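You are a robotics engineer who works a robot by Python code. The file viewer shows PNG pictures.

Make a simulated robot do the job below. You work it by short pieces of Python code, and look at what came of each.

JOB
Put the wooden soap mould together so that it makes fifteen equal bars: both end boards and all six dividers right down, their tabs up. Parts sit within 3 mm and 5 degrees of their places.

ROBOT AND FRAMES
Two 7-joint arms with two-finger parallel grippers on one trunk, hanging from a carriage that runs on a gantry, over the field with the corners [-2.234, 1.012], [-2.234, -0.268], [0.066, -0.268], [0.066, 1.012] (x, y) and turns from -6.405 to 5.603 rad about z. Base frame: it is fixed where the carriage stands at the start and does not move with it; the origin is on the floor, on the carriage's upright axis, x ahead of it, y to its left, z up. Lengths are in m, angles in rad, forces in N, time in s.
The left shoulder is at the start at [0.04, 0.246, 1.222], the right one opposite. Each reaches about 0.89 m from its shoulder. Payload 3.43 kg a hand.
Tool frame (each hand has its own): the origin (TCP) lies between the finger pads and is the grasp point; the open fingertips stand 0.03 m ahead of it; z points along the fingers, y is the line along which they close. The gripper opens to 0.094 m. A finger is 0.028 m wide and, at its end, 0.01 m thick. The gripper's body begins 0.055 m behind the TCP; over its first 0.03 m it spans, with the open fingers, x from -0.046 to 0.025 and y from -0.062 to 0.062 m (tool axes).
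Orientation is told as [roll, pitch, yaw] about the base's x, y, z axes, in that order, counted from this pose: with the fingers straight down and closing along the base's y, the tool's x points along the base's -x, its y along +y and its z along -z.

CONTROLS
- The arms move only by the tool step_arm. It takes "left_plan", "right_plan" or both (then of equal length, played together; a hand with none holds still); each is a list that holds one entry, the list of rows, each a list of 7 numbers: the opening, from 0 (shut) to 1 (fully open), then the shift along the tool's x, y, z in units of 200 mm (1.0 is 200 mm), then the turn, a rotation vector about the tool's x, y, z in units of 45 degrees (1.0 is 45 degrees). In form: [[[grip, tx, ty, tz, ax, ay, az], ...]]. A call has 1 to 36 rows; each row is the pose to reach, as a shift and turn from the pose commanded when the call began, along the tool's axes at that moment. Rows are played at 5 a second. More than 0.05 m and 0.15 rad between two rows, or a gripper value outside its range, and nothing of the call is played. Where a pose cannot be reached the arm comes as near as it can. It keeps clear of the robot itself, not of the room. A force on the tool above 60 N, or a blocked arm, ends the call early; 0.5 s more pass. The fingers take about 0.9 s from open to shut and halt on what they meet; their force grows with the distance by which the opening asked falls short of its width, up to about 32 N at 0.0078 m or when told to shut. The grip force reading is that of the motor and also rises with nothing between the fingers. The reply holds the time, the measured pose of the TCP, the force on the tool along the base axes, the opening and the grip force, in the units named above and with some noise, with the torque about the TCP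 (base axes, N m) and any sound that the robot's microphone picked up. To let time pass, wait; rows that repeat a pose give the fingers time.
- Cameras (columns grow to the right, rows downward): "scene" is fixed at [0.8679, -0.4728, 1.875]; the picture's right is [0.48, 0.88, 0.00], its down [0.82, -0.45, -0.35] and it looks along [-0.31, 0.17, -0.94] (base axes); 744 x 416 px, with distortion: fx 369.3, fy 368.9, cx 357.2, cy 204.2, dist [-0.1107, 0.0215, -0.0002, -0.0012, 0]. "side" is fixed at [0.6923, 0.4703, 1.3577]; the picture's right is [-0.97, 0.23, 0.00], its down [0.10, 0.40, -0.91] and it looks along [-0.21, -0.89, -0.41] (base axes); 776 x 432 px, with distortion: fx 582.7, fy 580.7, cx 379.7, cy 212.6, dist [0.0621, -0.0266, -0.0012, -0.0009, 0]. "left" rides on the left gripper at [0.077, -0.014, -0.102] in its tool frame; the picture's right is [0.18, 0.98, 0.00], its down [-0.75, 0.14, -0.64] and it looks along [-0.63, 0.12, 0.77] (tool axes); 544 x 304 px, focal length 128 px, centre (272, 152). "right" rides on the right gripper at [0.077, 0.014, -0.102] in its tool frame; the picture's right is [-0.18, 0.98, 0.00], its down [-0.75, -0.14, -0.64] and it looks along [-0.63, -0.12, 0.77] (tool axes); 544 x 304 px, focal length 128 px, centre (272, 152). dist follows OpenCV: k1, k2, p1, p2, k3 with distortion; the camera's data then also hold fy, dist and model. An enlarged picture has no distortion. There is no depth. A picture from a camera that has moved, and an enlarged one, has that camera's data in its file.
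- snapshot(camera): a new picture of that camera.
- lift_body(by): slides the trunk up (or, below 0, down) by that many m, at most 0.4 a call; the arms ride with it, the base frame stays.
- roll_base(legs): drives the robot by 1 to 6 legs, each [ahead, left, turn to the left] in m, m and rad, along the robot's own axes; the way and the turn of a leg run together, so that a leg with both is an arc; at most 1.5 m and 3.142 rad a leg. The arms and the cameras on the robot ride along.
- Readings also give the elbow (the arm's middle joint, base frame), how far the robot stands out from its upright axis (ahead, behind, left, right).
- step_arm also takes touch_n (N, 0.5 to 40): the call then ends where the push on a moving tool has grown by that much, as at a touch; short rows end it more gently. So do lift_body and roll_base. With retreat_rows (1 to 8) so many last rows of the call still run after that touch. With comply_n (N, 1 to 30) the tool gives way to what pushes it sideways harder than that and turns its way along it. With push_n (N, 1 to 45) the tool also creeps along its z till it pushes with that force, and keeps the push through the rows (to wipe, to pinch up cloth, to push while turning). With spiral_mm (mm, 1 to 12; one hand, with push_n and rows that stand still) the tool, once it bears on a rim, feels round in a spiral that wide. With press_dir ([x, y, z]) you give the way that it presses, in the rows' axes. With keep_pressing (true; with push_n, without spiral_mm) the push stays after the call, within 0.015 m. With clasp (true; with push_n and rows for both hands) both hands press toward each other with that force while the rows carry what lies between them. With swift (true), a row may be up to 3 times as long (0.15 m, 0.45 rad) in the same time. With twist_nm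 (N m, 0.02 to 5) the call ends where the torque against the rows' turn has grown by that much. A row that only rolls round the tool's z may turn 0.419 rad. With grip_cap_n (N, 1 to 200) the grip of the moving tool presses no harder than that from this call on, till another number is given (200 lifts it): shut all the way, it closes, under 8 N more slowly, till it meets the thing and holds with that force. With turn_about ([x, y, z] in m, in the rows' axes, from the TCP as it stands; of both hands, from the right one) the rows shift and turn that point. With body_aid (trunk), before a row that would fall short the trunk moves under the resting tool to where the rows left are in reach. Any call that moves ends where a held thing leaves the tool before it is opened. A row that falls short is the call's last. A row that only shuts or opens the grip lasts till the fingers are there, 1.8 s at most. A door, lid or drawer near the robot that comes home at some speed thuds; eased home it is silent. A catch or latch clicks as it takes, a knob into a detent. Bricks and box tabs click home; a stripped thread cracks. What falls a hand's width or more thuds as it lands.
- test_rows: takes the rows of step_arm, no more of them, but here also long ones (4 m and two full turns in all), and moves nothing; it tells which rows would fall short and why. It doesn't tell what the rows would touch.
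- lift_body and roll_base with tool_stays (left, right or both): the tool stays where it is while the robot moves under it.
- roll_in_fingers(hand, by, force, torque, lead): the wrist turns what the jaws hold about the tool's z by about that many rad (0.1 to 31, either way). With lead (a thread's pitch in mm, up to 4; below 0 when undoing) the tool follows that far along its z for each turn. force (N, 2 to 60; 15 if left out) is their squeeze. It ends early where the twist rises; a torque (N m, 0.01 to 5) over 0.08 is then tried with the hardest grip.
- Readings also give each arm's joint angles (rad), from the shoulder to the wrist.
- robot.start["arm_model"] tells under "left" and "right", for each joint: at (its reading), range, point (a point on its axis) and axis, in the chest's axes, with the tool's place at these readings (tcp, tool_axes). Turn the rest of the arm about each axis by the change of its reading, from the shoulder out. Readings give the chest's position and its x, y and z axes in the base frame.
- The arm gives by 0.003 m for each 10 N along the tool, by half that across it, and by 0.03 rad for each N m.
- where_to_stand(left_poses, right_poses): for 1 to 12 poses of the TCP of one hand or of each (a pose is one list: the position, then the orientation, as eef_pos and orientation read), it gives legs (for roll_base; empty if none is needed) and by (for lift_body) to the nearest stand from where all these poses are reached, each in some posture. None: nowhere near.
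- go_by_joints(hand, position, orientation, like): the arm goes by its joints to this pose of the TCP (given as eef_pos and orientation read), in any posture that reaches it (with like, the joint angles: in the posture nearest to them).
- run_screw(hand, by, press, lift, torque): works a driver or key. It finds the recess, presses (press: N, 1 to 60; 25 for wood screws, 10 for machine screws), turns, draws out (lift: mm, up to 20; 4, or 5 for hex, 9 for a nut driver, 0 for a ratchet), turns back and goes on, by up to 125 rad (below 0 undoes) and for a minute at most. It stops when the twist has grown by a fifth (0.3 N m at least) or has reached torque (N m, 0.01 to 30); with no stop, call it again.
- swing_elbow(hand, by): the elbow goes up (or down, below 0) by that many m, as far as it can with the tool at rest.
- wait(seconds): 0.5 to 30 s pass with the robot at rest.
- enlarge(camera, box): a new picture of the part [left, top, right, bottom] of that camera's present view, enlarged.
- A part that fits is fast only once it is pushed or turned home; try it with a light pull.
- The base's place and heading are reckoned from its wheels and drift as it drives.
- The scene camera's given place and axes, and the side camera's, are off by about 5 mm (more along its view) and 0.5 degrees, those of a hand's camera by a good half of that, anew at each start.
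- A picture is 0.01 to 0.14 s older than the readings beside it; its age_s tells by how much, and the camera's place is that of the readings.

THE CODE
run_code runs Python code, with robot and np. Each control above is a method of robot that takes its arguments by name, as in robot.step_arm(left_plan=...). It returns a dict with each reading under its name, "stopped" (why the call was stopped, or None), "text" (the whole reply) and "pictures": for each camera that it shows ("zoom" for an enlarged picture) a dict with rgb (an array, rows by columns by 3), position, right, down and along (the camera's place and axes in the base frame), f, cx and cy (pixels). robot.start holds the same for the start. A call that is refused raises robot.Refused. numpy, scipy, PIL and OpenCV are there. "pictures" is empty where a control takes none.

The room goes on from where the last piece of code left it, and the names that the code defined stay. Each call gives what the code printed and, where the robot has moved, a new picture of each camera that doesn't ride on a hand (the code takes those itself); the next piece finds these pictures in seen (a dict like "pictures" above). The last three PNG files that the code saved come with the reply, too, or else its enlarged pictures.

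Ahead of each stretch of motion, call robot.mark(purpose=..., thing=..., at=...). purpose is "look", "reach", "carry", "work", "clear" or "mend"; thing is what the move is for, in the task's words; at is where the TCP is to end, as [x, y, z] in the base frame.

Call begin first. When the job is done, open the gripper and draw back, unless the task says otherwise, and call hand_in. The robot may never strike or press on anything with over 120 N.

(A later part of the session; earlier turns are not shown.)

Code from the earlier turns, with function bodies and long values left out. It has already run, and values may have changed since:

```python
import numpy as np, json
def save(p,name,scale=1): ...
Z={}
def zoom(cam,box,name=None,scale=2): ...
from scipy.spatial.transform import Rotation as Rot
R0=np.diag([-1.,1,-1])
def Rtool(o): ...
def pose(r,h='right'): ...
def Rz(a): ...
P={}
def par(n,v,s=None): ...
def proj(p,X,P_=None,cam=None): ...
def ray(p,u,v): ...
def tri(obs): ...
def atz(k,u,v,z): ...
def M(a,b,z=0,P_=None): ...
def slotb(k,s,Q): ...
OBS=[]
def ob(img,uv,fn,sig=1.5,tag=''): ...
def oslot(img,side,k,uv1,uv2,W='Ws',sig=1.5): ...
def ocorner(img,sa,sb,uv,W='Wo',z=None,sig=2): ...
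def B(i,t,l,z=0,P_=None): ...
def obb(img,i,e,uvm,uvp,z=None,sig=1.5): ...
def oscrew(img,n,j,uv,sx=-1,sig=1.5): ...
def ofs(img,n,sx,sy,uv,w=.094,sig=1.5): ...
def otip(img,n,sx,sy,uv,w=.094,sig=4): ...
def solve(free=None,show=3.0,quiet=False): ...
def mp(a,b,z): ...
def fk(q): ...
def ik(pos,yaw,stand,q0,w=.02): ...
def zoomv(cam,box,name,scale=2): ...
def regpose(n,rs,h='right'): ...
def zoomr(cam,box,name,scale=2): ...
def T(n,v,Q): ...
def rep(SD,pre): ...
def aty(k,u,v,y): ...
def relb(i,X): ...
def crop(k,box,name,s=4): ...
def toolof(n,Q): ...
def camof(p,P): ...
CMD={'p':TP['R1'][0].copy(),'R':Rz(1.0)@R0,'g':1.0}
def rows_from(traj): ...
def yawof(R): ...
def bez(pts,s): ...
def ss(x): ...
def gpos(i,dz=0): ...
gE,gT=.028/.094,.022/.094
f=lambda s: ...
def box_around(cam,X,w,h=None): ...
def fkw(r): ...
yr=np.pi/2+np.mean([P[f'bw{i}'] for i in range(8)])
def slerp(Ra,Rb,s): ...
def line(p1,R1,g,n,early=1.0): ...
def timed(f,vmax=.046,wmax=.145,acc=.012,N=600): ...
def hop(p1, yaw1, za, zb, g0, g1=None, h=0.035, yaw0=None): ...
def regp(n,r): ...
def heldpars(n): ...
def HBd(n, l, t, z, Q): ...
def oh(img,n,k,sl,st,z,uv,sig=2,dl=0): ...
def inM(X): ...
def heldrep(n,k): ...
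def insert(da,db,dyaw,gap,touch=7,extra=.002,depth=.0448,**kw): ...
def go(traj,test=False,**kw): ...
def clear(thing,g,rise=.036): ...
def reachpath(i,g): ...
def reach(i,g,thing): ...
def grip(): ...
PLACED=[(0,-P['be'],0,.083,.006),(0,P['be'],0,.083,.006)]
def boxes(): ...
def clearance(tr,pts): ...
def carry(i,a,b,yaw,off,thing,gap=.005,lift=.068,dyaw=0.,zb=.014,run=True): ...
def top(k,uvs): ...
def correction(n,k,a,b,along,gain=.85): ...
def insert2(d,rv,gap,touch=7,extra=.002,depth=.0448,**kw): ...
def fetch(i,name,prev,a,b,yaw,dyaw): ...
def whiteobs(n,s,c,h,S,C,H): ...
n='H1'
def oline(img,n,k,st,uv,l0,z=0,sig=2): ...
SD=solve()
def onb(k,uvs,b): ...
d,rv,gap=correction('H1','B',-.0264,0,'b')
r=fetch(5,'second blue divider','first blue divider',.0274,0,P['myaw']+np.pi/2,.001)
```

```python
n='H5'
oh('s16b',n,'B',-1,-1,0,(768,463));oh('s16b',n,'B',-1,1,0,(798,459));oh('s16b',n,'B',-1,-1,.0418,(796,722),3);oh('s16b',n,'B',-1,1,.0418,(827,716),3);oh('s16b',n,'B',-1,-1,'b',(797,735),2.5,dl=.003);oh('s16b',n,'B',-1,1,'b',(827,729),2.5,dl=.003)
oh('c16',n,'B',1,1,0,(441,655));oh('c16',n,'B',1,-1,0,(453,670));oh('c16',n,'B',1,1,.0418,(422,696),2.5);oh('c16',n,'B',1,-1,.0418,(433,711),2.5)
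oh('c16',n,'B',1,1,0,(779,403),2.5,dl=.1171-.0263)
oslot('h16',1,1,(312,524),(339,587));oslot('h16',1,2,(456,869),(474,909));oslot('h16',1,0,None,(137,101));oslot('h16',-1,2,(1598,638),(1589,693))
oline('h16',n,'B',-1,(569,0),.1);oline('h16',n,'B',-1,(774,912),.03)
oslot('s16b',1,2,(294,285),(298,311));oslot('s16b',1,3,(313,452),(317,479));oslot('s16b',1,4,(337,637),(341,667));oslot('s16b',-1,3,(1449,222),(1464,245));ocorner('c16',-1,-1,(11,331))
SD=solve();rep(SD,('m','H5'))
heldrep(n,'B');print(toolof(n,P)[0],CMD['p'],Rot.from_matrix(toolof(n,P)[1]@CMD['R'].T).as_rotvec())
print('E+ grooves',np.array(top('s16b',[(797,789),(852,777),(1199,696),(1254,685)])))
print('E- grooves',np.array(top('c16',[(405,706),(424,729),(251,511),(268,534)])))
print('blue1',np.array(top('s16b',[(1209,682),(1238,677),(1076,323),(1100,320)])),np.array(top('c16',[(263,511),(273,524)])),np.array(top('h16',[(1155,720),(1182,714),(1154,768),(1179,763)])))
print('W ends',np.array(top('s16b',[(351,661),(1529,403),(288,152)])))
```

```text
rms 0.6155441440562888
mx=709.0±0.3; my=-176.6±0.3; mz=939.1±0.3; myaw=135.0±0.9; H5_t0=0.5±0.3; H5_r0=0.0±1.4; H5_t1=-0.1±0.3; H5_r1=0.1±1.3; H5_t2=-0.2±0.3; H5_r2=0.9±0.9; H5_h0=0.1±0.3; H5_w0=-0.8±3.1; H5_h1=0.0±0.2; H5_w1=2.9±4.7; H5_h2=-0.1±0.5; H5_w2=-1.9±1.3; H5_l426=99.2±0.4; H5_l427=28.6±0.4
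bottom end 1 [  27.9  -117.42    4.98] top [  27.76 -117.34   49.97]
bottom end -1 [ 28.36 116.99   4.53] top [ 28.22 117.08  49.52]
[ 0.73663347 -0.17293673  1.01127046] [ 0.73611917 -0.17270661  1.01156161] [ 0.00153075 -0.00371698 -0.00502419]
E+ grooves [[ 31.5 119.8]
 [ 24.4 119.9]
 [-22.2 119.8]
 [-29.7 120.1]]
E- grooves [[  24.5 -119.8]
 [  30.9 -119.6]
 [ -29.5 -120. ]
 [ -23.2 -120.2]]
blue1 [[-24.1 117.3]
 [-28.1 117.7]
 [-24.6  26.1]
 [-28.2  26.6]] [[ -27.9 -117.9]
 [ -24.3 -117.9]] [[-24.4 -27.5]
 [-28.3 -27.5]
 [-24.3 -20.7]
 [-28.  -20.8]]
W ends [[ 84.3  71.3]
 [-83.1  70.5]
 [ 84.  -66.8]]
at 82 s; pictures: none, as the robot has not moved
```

```python
d,rv,gap=correction('H5','B',.0277,-.0001,'b');rv[2]*=.5
r=insert2(d,rv,gap)
regp('I5',r)
zoomr('side',box_around('side',M(0,.02,0),300),'s17')
zoomr('scene',box_around('scene',M(0,0,0),135),'c17')
```

```text
rot mrad [1.6 1.3 1.7] shift mm [-0.34  0.01  0.  ] gap 4.9
t 85.6 stop None pos [0.7365, -0.1724, 0.9631] [-0.002, -0.001, 1.702] err [0.7 0.3 3.3] [-0.2 -3.4 -5.8] F [-0.9, -1.8, 5.9] [0.28, 0.11, 0.06] w 0.003 32.2 q [-0.405, 2.079, -0.054, 1.777, -0.983, 0.354, 1.276]
  > right joints allow a turn about the tool's z of: [1.745, -4.538]
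TCP in mould [27.8  0.5 24. ]
at 86 s; pictures: scene, side, s17.png, c17.png
```

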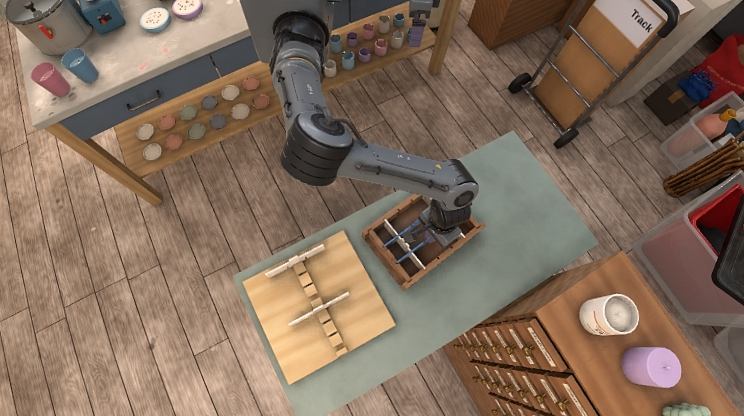

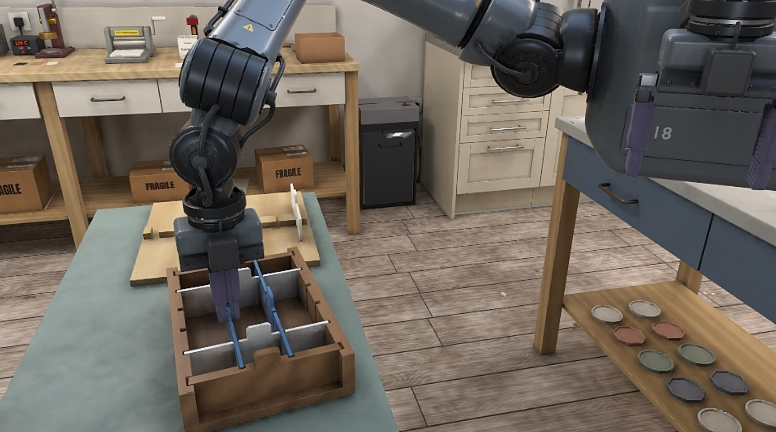

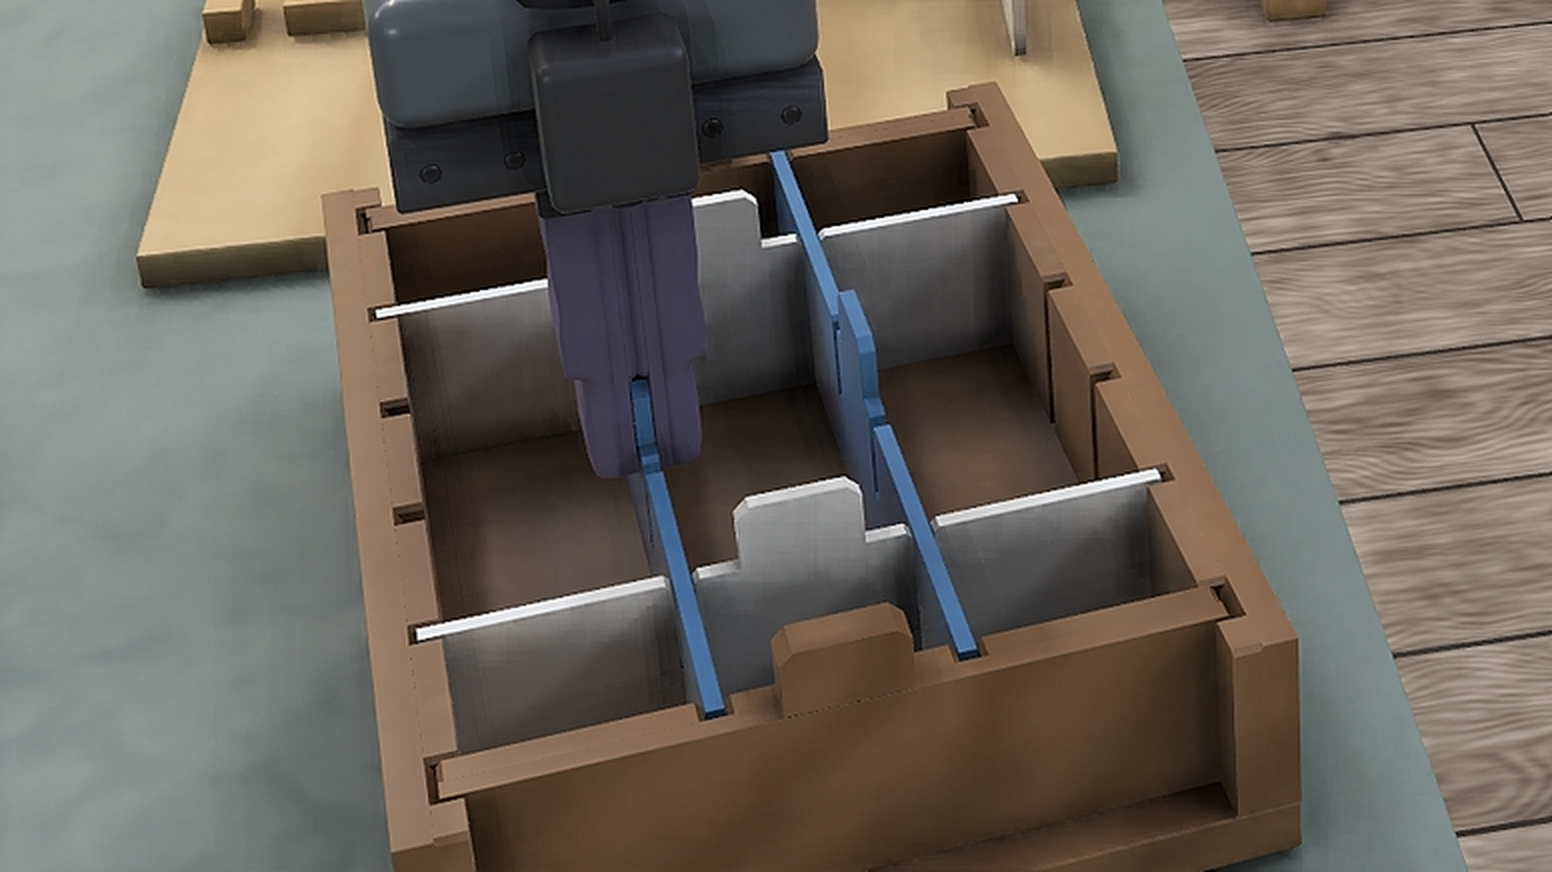

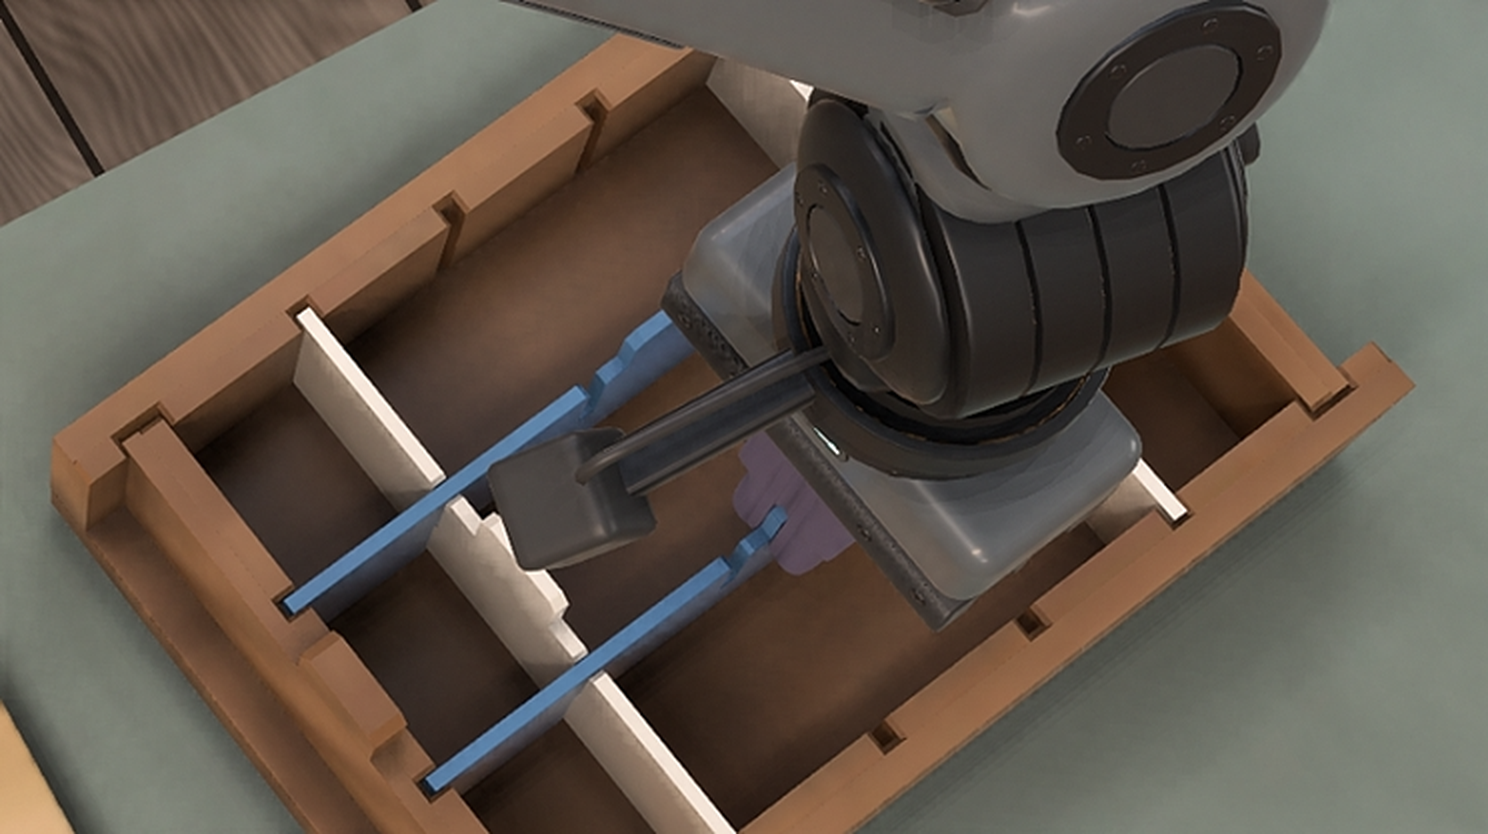

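```python
PLACED.append((.0277,0,1,.117,.002))
def fetch(i,name,prev,a,b,yaw,dyaw,zb=.014):
    r=clear(prev,gT,rise=.038)
    assert not r['stopped'] and r['right_gripper_width']>.016
    r=reach(i,gT,name);regp(f'G{i}',r)
    e=pose(r)[0]-gpos(i);assert not r['stopped'] and abs(e).max()<.0025,e
    r2=grip();assert .0005<r2['right_gripper_width']<.006
    pm=(pose(r)[0]+pose(r2)[0]+gpos(i))/3
    off=(Rz(yr)@R0).T@(B(i,0,0)-pm);print('off',off)
    r=carry(i,a,b,yaw,off,name,dyaw=dyaw,zb=zb);regp(f'H{i}',r);heldpars(f'H{i}');return r
r=fetch(4,'first white divider with slits down','second blue divider',.0002,-.5*P['p'],P['myaw']+np.pi,.003,zb=.02)
zoomr('side',box_around('side',M(0,-.5*P['p'],.04),250),'s18')
zoomr('scene',box_around('scene',M(0,-.5*P['p'],.04),124),'c18')
zoomr('right',[200,0,340,110],'h18',3);Z['h18']['tp']='H4'
```

```text
t 87.7 stop None pos [0.7367, -0.1727, 0.9982] [-0.004, -0.001, 1.701] err [0.9 0.  0.4] [ 0.1 -5.4 -6.8] F [-0.1, 0.7, 0.1] [-0.01, 0.02, -0.02] w 0.0224 0.0 q [-0.312, 2.11, -0.07, 1.784, -1.042, 0.408, 1.264]
  > right joints allow a turn about the tool's z of: [1.745, -4.538]
t 90.7 stop None pos [0.7571, -0.5159, 0.9584] [-0.002, -0.002, 1.567] err [-0.4 -0.4 -0.8] [ 2. -2.  0.] F [0.1, -0.1, 0.6] [0.01, 0.0, 0.0] w 0.0224 0.0 q [0.475, 2.176, -1.326, 1.599, -0.789, 0.511, 0.723]
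  > right joints allow a turn about the tool's z of: [2.443, -4.712]
t 91.5 stop None pos [0.7571, -0.5158, 0.9584] [-0.002, -0.002, 1.567] err [-0.4 -0.3 -0.8] [ 2. -2.  0.] F [-0.2, -0.7, -0.2] [-0.04, 0.02, 0.02] w 0.0032 31.5 q [0.475, 2.176, -1.326, 1.599, -0.789, 0.511, 0.723]
  > right joints allow a turn about the tool's z of: [2.443, -4.712]
off [-0.00020713 -0.00025652  0.02258708]
clearance mm [135, 135, 135, 124, 100, 79, 61, 50, 47, 43, 37, 33, 32, 29, 26, 27, 21, 10, 9, 5]
t 96.0 stop None pos [0.7114, -0.1997, 1.0115] [-0.004, -0.001, -3.002] err [-1.1 -0.4  0. ] [3.8 1.5 1.6] F [1.2, 0.2, 0.4] [-0.02, 0.03, 0.0] w 0.0031 31.8 q [-0.162, 2.279, -0.34, 1.934, -0.817, 0.476, -0.222]
  > right joints allow a turn about the tool's z of: [3.316, -2.967]
at 96 s; pictures: scene, side, s18.png, c18.png, h18.png
```

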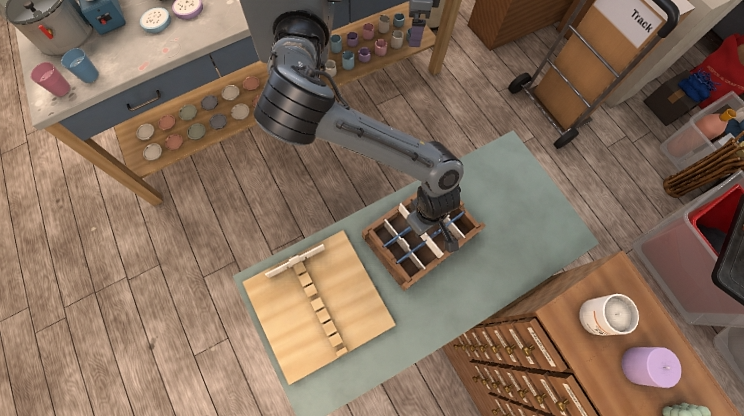

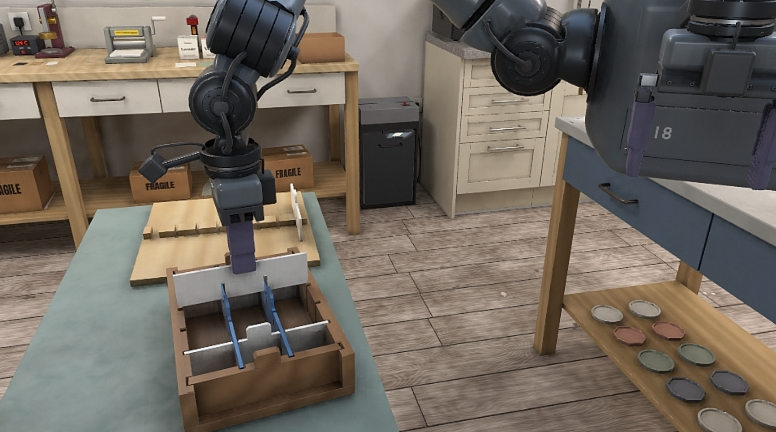

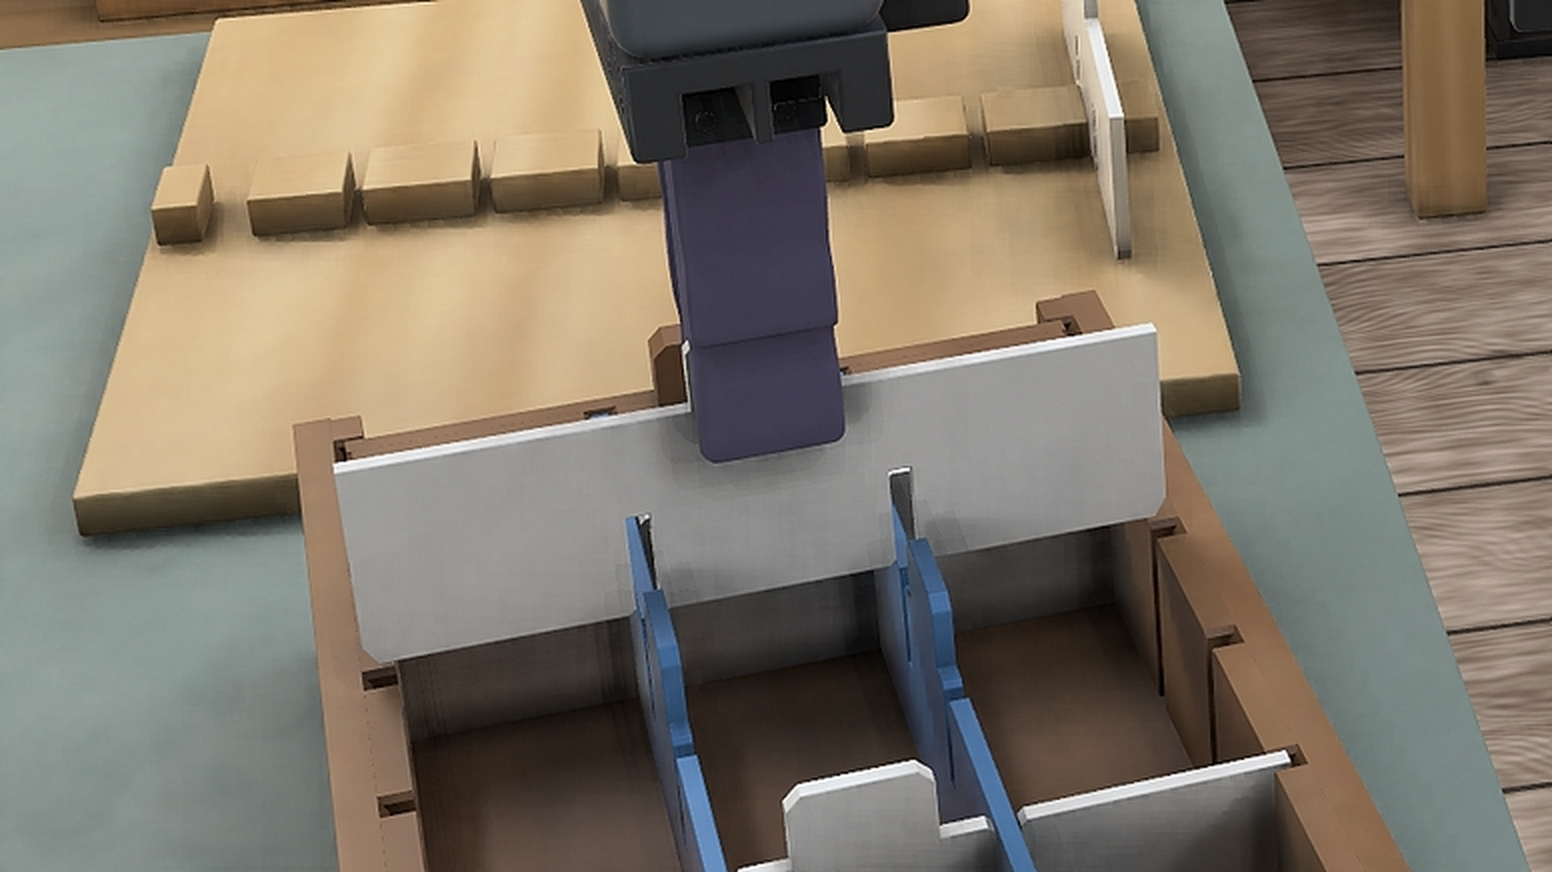

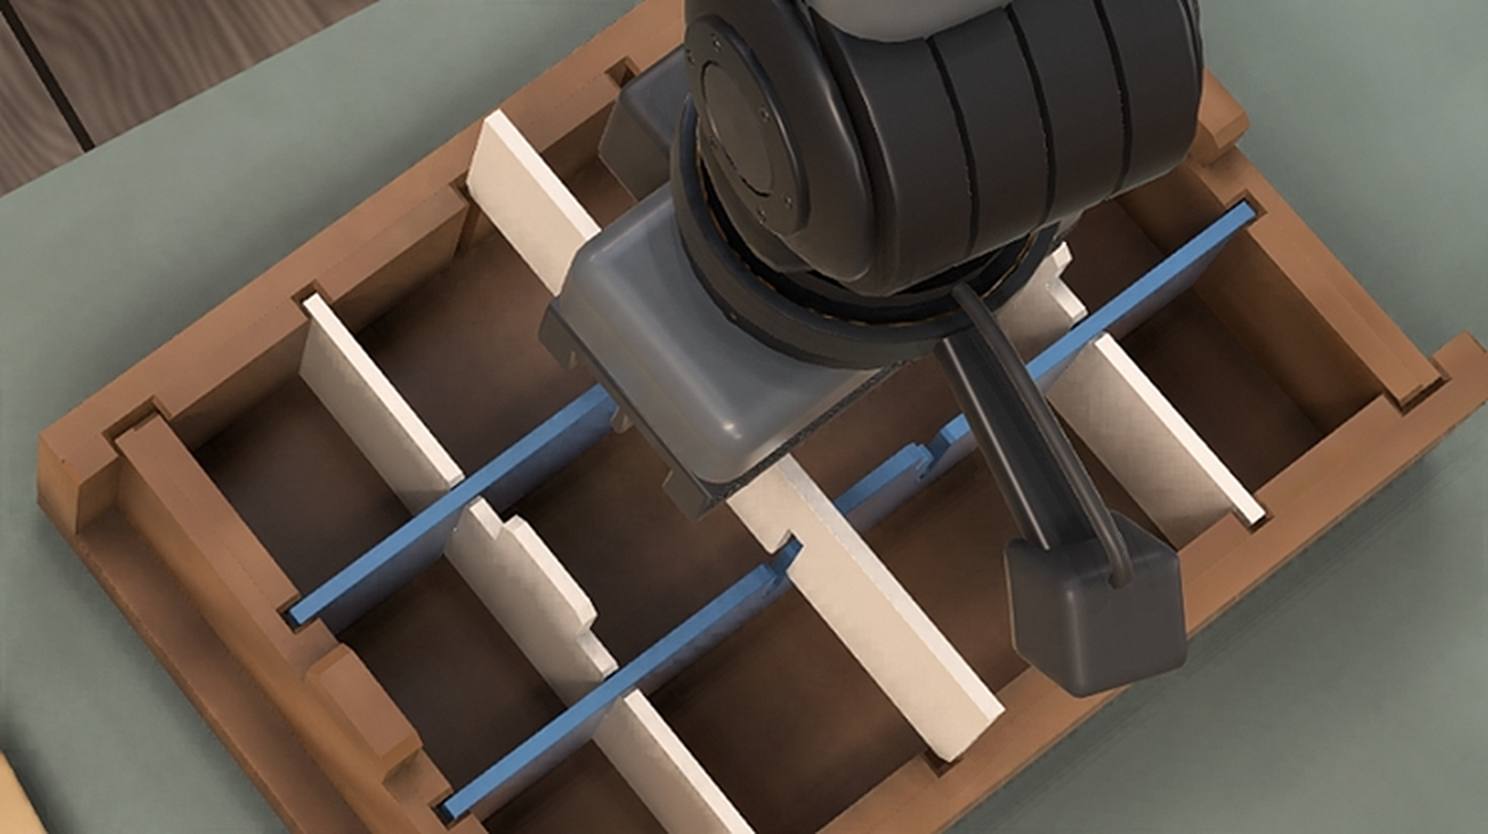

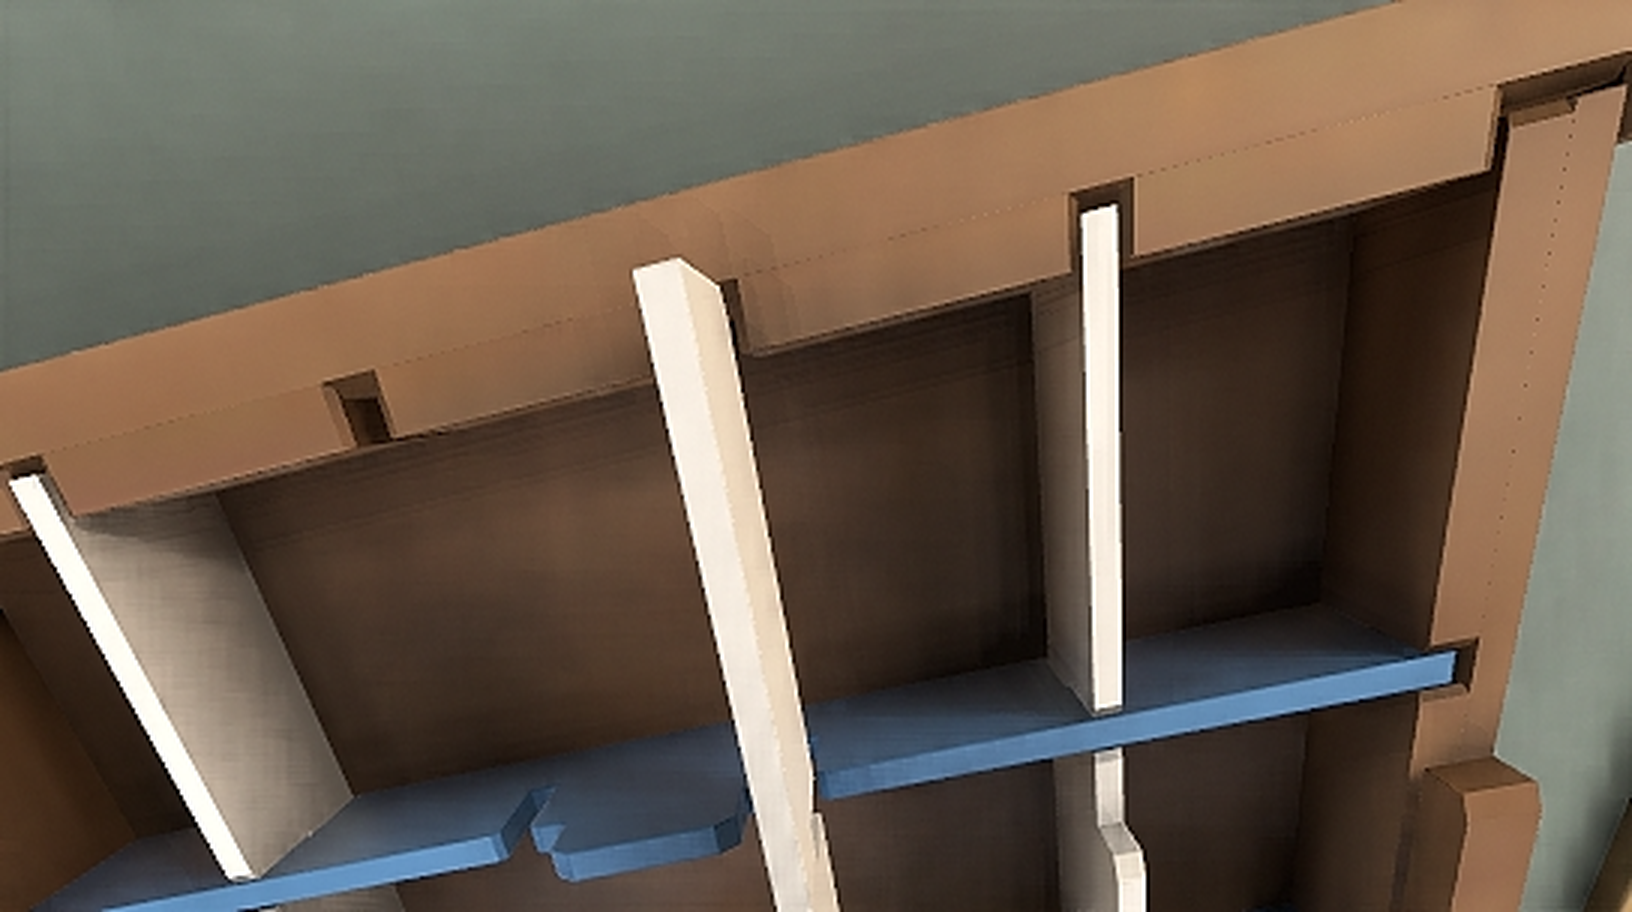

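```python
n='H4'
whiteobs(n,'s18','c18','h18',[(335,474),(1155,332),(333,464),(1151,323),(378,663),(1154,515),(362,649),(1166,501)],[(485,120),(499,109),(990,721),(1005,709)],[(632,270),(680,258),(720,286)])
oline('h18',n,'W',-1,(778,912),.028)
oslot('h18',1,0,None,(1497,86));oslot('h18',1,1,(1135,177),(1070,193));oslot('h18',1,2,(737,279),None);oslot('h18',1,3,(376,370),(323,383));oslot('h18',1,4,(44,456),None)
ocorner('c18',-1,-1,(40,433));ocorner('s18',1,-1,(293,425));ocorner('s18',-1,-1,(1096,289))
SD=solve();rep(SD,('m','H4'))
heldrep(n,'W');print(toolof(n,P)[0],CMD['p'],Rot.from_matrix(toolof(n,P)[1]@CMD['R'].T).as_rotvec())
print('blue2',np.array(top('h18',[(1455,651),(1453,682),(829,771),(833,797),(496,836),(503,861)])),np.array(top('s18',[(676,760),(698,756),(948,702),(970,698)])))
corr=correction(n,'W',.0006,-.5*P['p']-.0001,'a')
```

```text
rms 0.6095504174080041
mx=708.9±0.3; my=-176.6±0.3; mz=939.1±0.3; myaw=135.1±0.9; H4_t0=1.0±0.3; H4_r0=0.3±1.3; H4_t1=-0.1±0.3; H4_r1=-0.3±1.4; H4_t2=-0.1±0.3; H4_r2=-1.5±0.9; H4_h0=1.0±0.1; H4_w0=-0.3±3.6; H4_h1=0.1±0.2; H4_w1=3.6±2.3; H4_h2=0.2±0.4; H4_w2=-0.6±1.7; H4_l452=27.5±0.3
bottom end 1 [ 84.87 -22.98   4.89] top [ 84.73 -23.16  49.86]
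bottom end -1 [-81.87 -23.58   4.39] top [-82.   -23.76  49.36]
[ 0.71243224 -0.199797    1.01137458] [ 0.71246473 -0.19933603  1.01149573] [4.15009931e-03 1.23040217e-03 7.59681994e-05]
blue2 [[  29.7 -117.1]
 [  25.6 -117.6]
 [  29.8  -27.1]
 [  26.   -27. ]
 [  29.7   26.3]
 [  25.8   26.7]] [[ 30.   27.3]
 [ 25.8  27.4]
 [-24.1  26.4]
 [-28.5  26.5]]
rot mrad [-1.7  2.5 -3.1] shift mm [-0.73  0.31  0.  ] gap 4.8
at 96 s; pictures: none, as the robot has not moved
```

```python
r=insert2(*corr)
regp('I4',r)
zoomr('side',box_around('side',M(0,.0,0),280),'s19')
zoomr('right',[200,0,340,110],'h19',3);Z['h19']['tp']='I4'
```

```text
t 99.6 stop stopped in row 15 (right hand): the force on the tool changed by as much as was asked; the commanded pose now lies on the row's line, as far along as the tool got pos [0.7111, -0.2, 0.9615] [0.003, -0.004, -3.005] err [-0.6 -0.9  1.6] [-1.5  1.3  1.6] F [-2.1, 0.0, -0.2] [0.0, -0.02, 0.0] w 0.0031 31.9 q [-0.281, 2.208, -0.309, 1.916, -0.78, 0.38, -0.213]
  > right joints allow a turn about the tool's z of: [3.316, -2.967]
  > stopped in row 15 (right hand): the force on the tool changed by as much as was asked; the commanded pose now lies on the row's line, as far along as the tool got
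TCP in mould [ -0.9 -23.5  22.4]
at 100 s; pictures: scene, side, s19.png, h19.png
```

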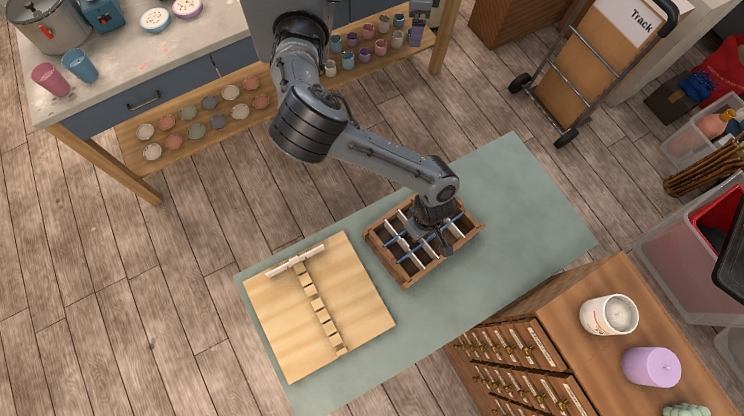

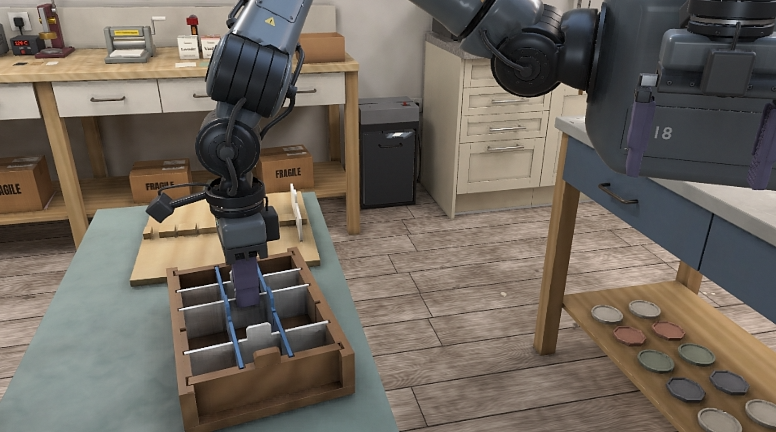

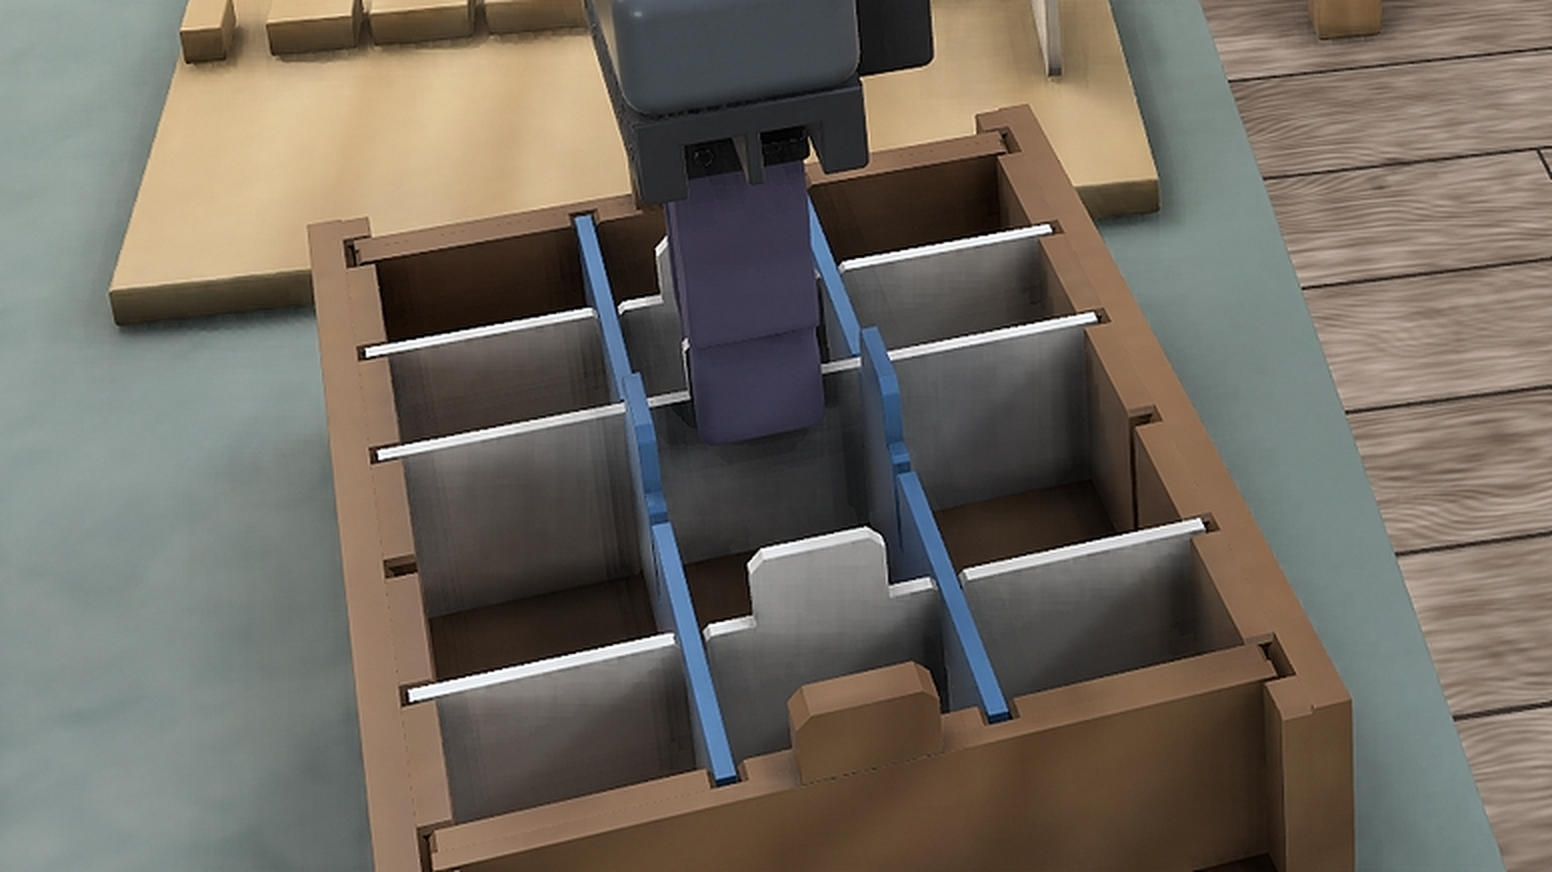

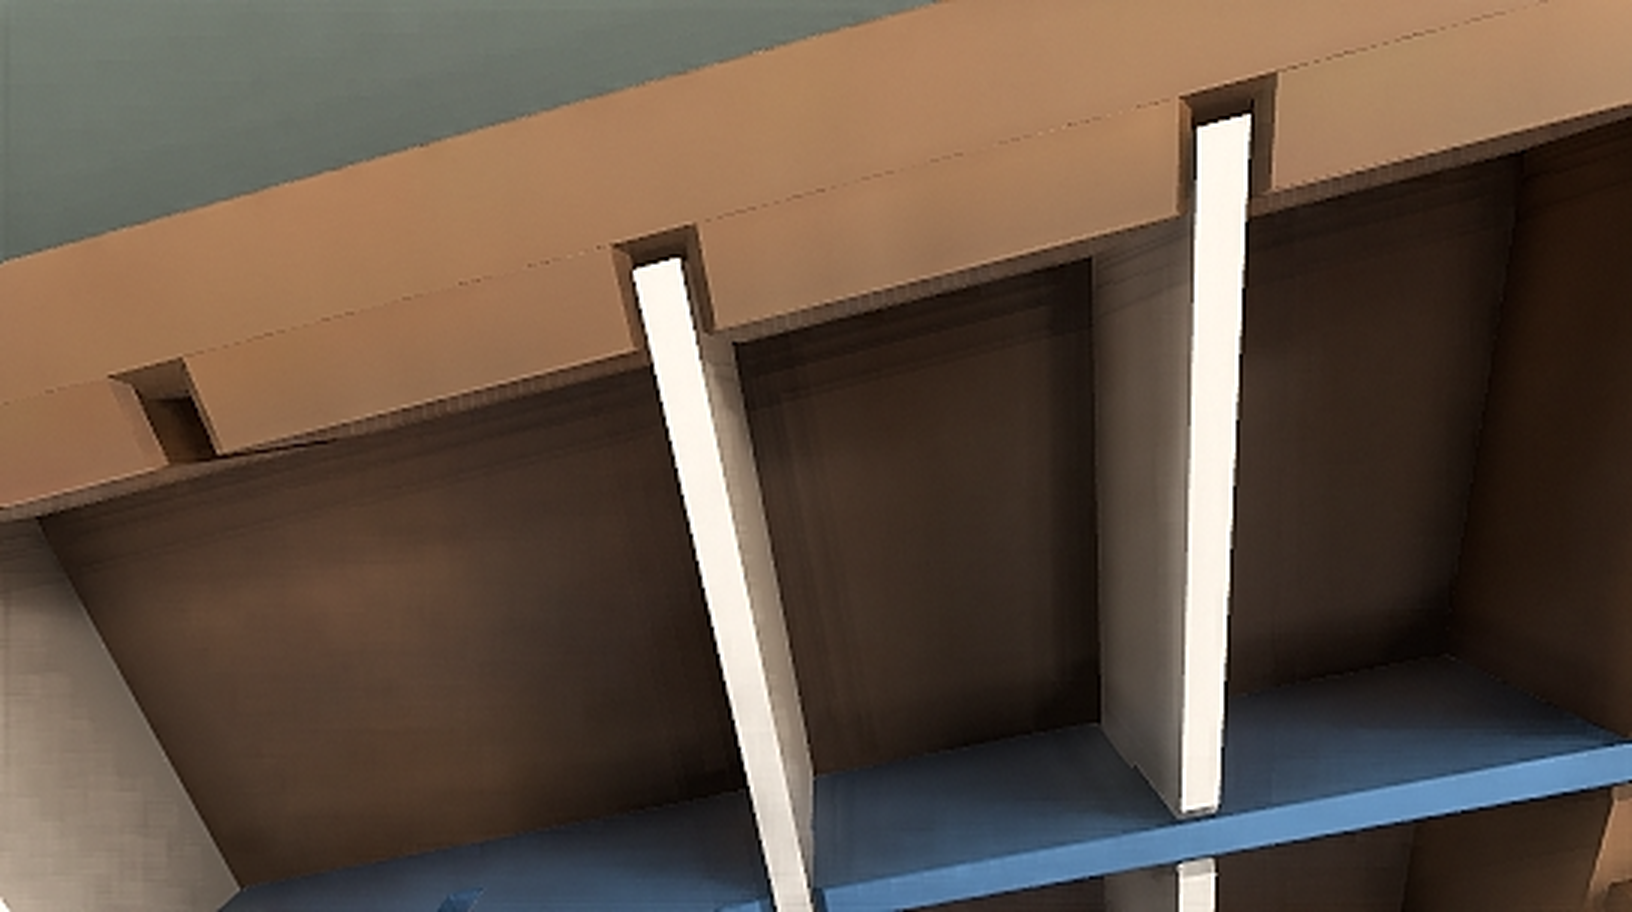

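```python
PLACED.append((0,-.5*P['p'],0,.083,.002))
r=fetch(0,'second white divider with slits down','first white divider with slits down',-.0002,.5*P['p'],P['myaw']+np.pi,.002,zb=.025)
zoomr('side',box_around('side',M(0,.5*P['p'],.04),260),'s20')
zoomr('scene',box_around('scene',M(0,.5*P['p'],.04),124),'c20')
zoomr('right',[200,0,340,110],'h20',3);Z['h20']['tp']='H0'
```

```text
t 101.2 stop None pos [0.7132, -0.1994, 1.0] [0.003, -0.003, -3.005] err [ 1.5 -0.3  0.5] [-1.4  0.3  1.6] F [1.3, -0.4, -0.1] [-0.02, -0.01, -0.01] w 0.0221 0.1 q [-0.192, 2.258, -0.325, 1.927, -0.822, 0.456, -0.222]
  > right joints allow a turn about the tool's z of: [3.316, -2.967]
t 105.1 stop None pos [0.6181, -0.5147, 0.9596] [0.001, 0.0, 1.569] err [0.7 0.2 0.4] [0. 1. 2.] F [-0.7, -0.8, -0.5] [0.02, 0.01, 0.0] w 0.0221 0.0 q [0.742, 2.468, -1.548, 2.086, -0.798, 0.286, 0.744]
  > right joints allow a turn about the tool's z of: [2.269, -4.014]
t 105.9 stop None pos [0.6179, -0.5148, 0.9598] [0.001, 0.0, 1.569] err [0.5 0.1 0.6] [0. 1. 2.] F [-0.5, -0.7, 0.8] [0.0, 0.05, 0.0] w 0.0031 32.4 q [0.742, 2.468, -1.548, 2.086, -0.798, 0.286, 0.745]
  > right joints allow a turn about the tool's z of: [2.269, -4.014]
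off [9.67667333e-05 4.10413796e-04 2.34502401e-02]
clearance mm [107, 107, 107, 99, 81, 67, 61, 58, 55, 55, 45, 38, 36, 35, 30, 26, 20, 11, 9, 5]
t 110.3 stop None pos [0.7065, -0.1556, 1.0129] [-0.002, 0.005, -3.008] err [ 1.  -1.7  0.5] [ 2.7 -4.7 -3.5] F [0.6, -0.9, 0.1] [0.0, -0.02, -0.04] w 0.0033 31.4 q [-0.286, 2.133, -0.023, 1.878, -1.066, 0.405, -0.215]
  > right joints allow a turn about the tool's z of: [3.316, -2.967]
at 110 s; pictures: scene, side, s20.png, c20.png, h20.png
```

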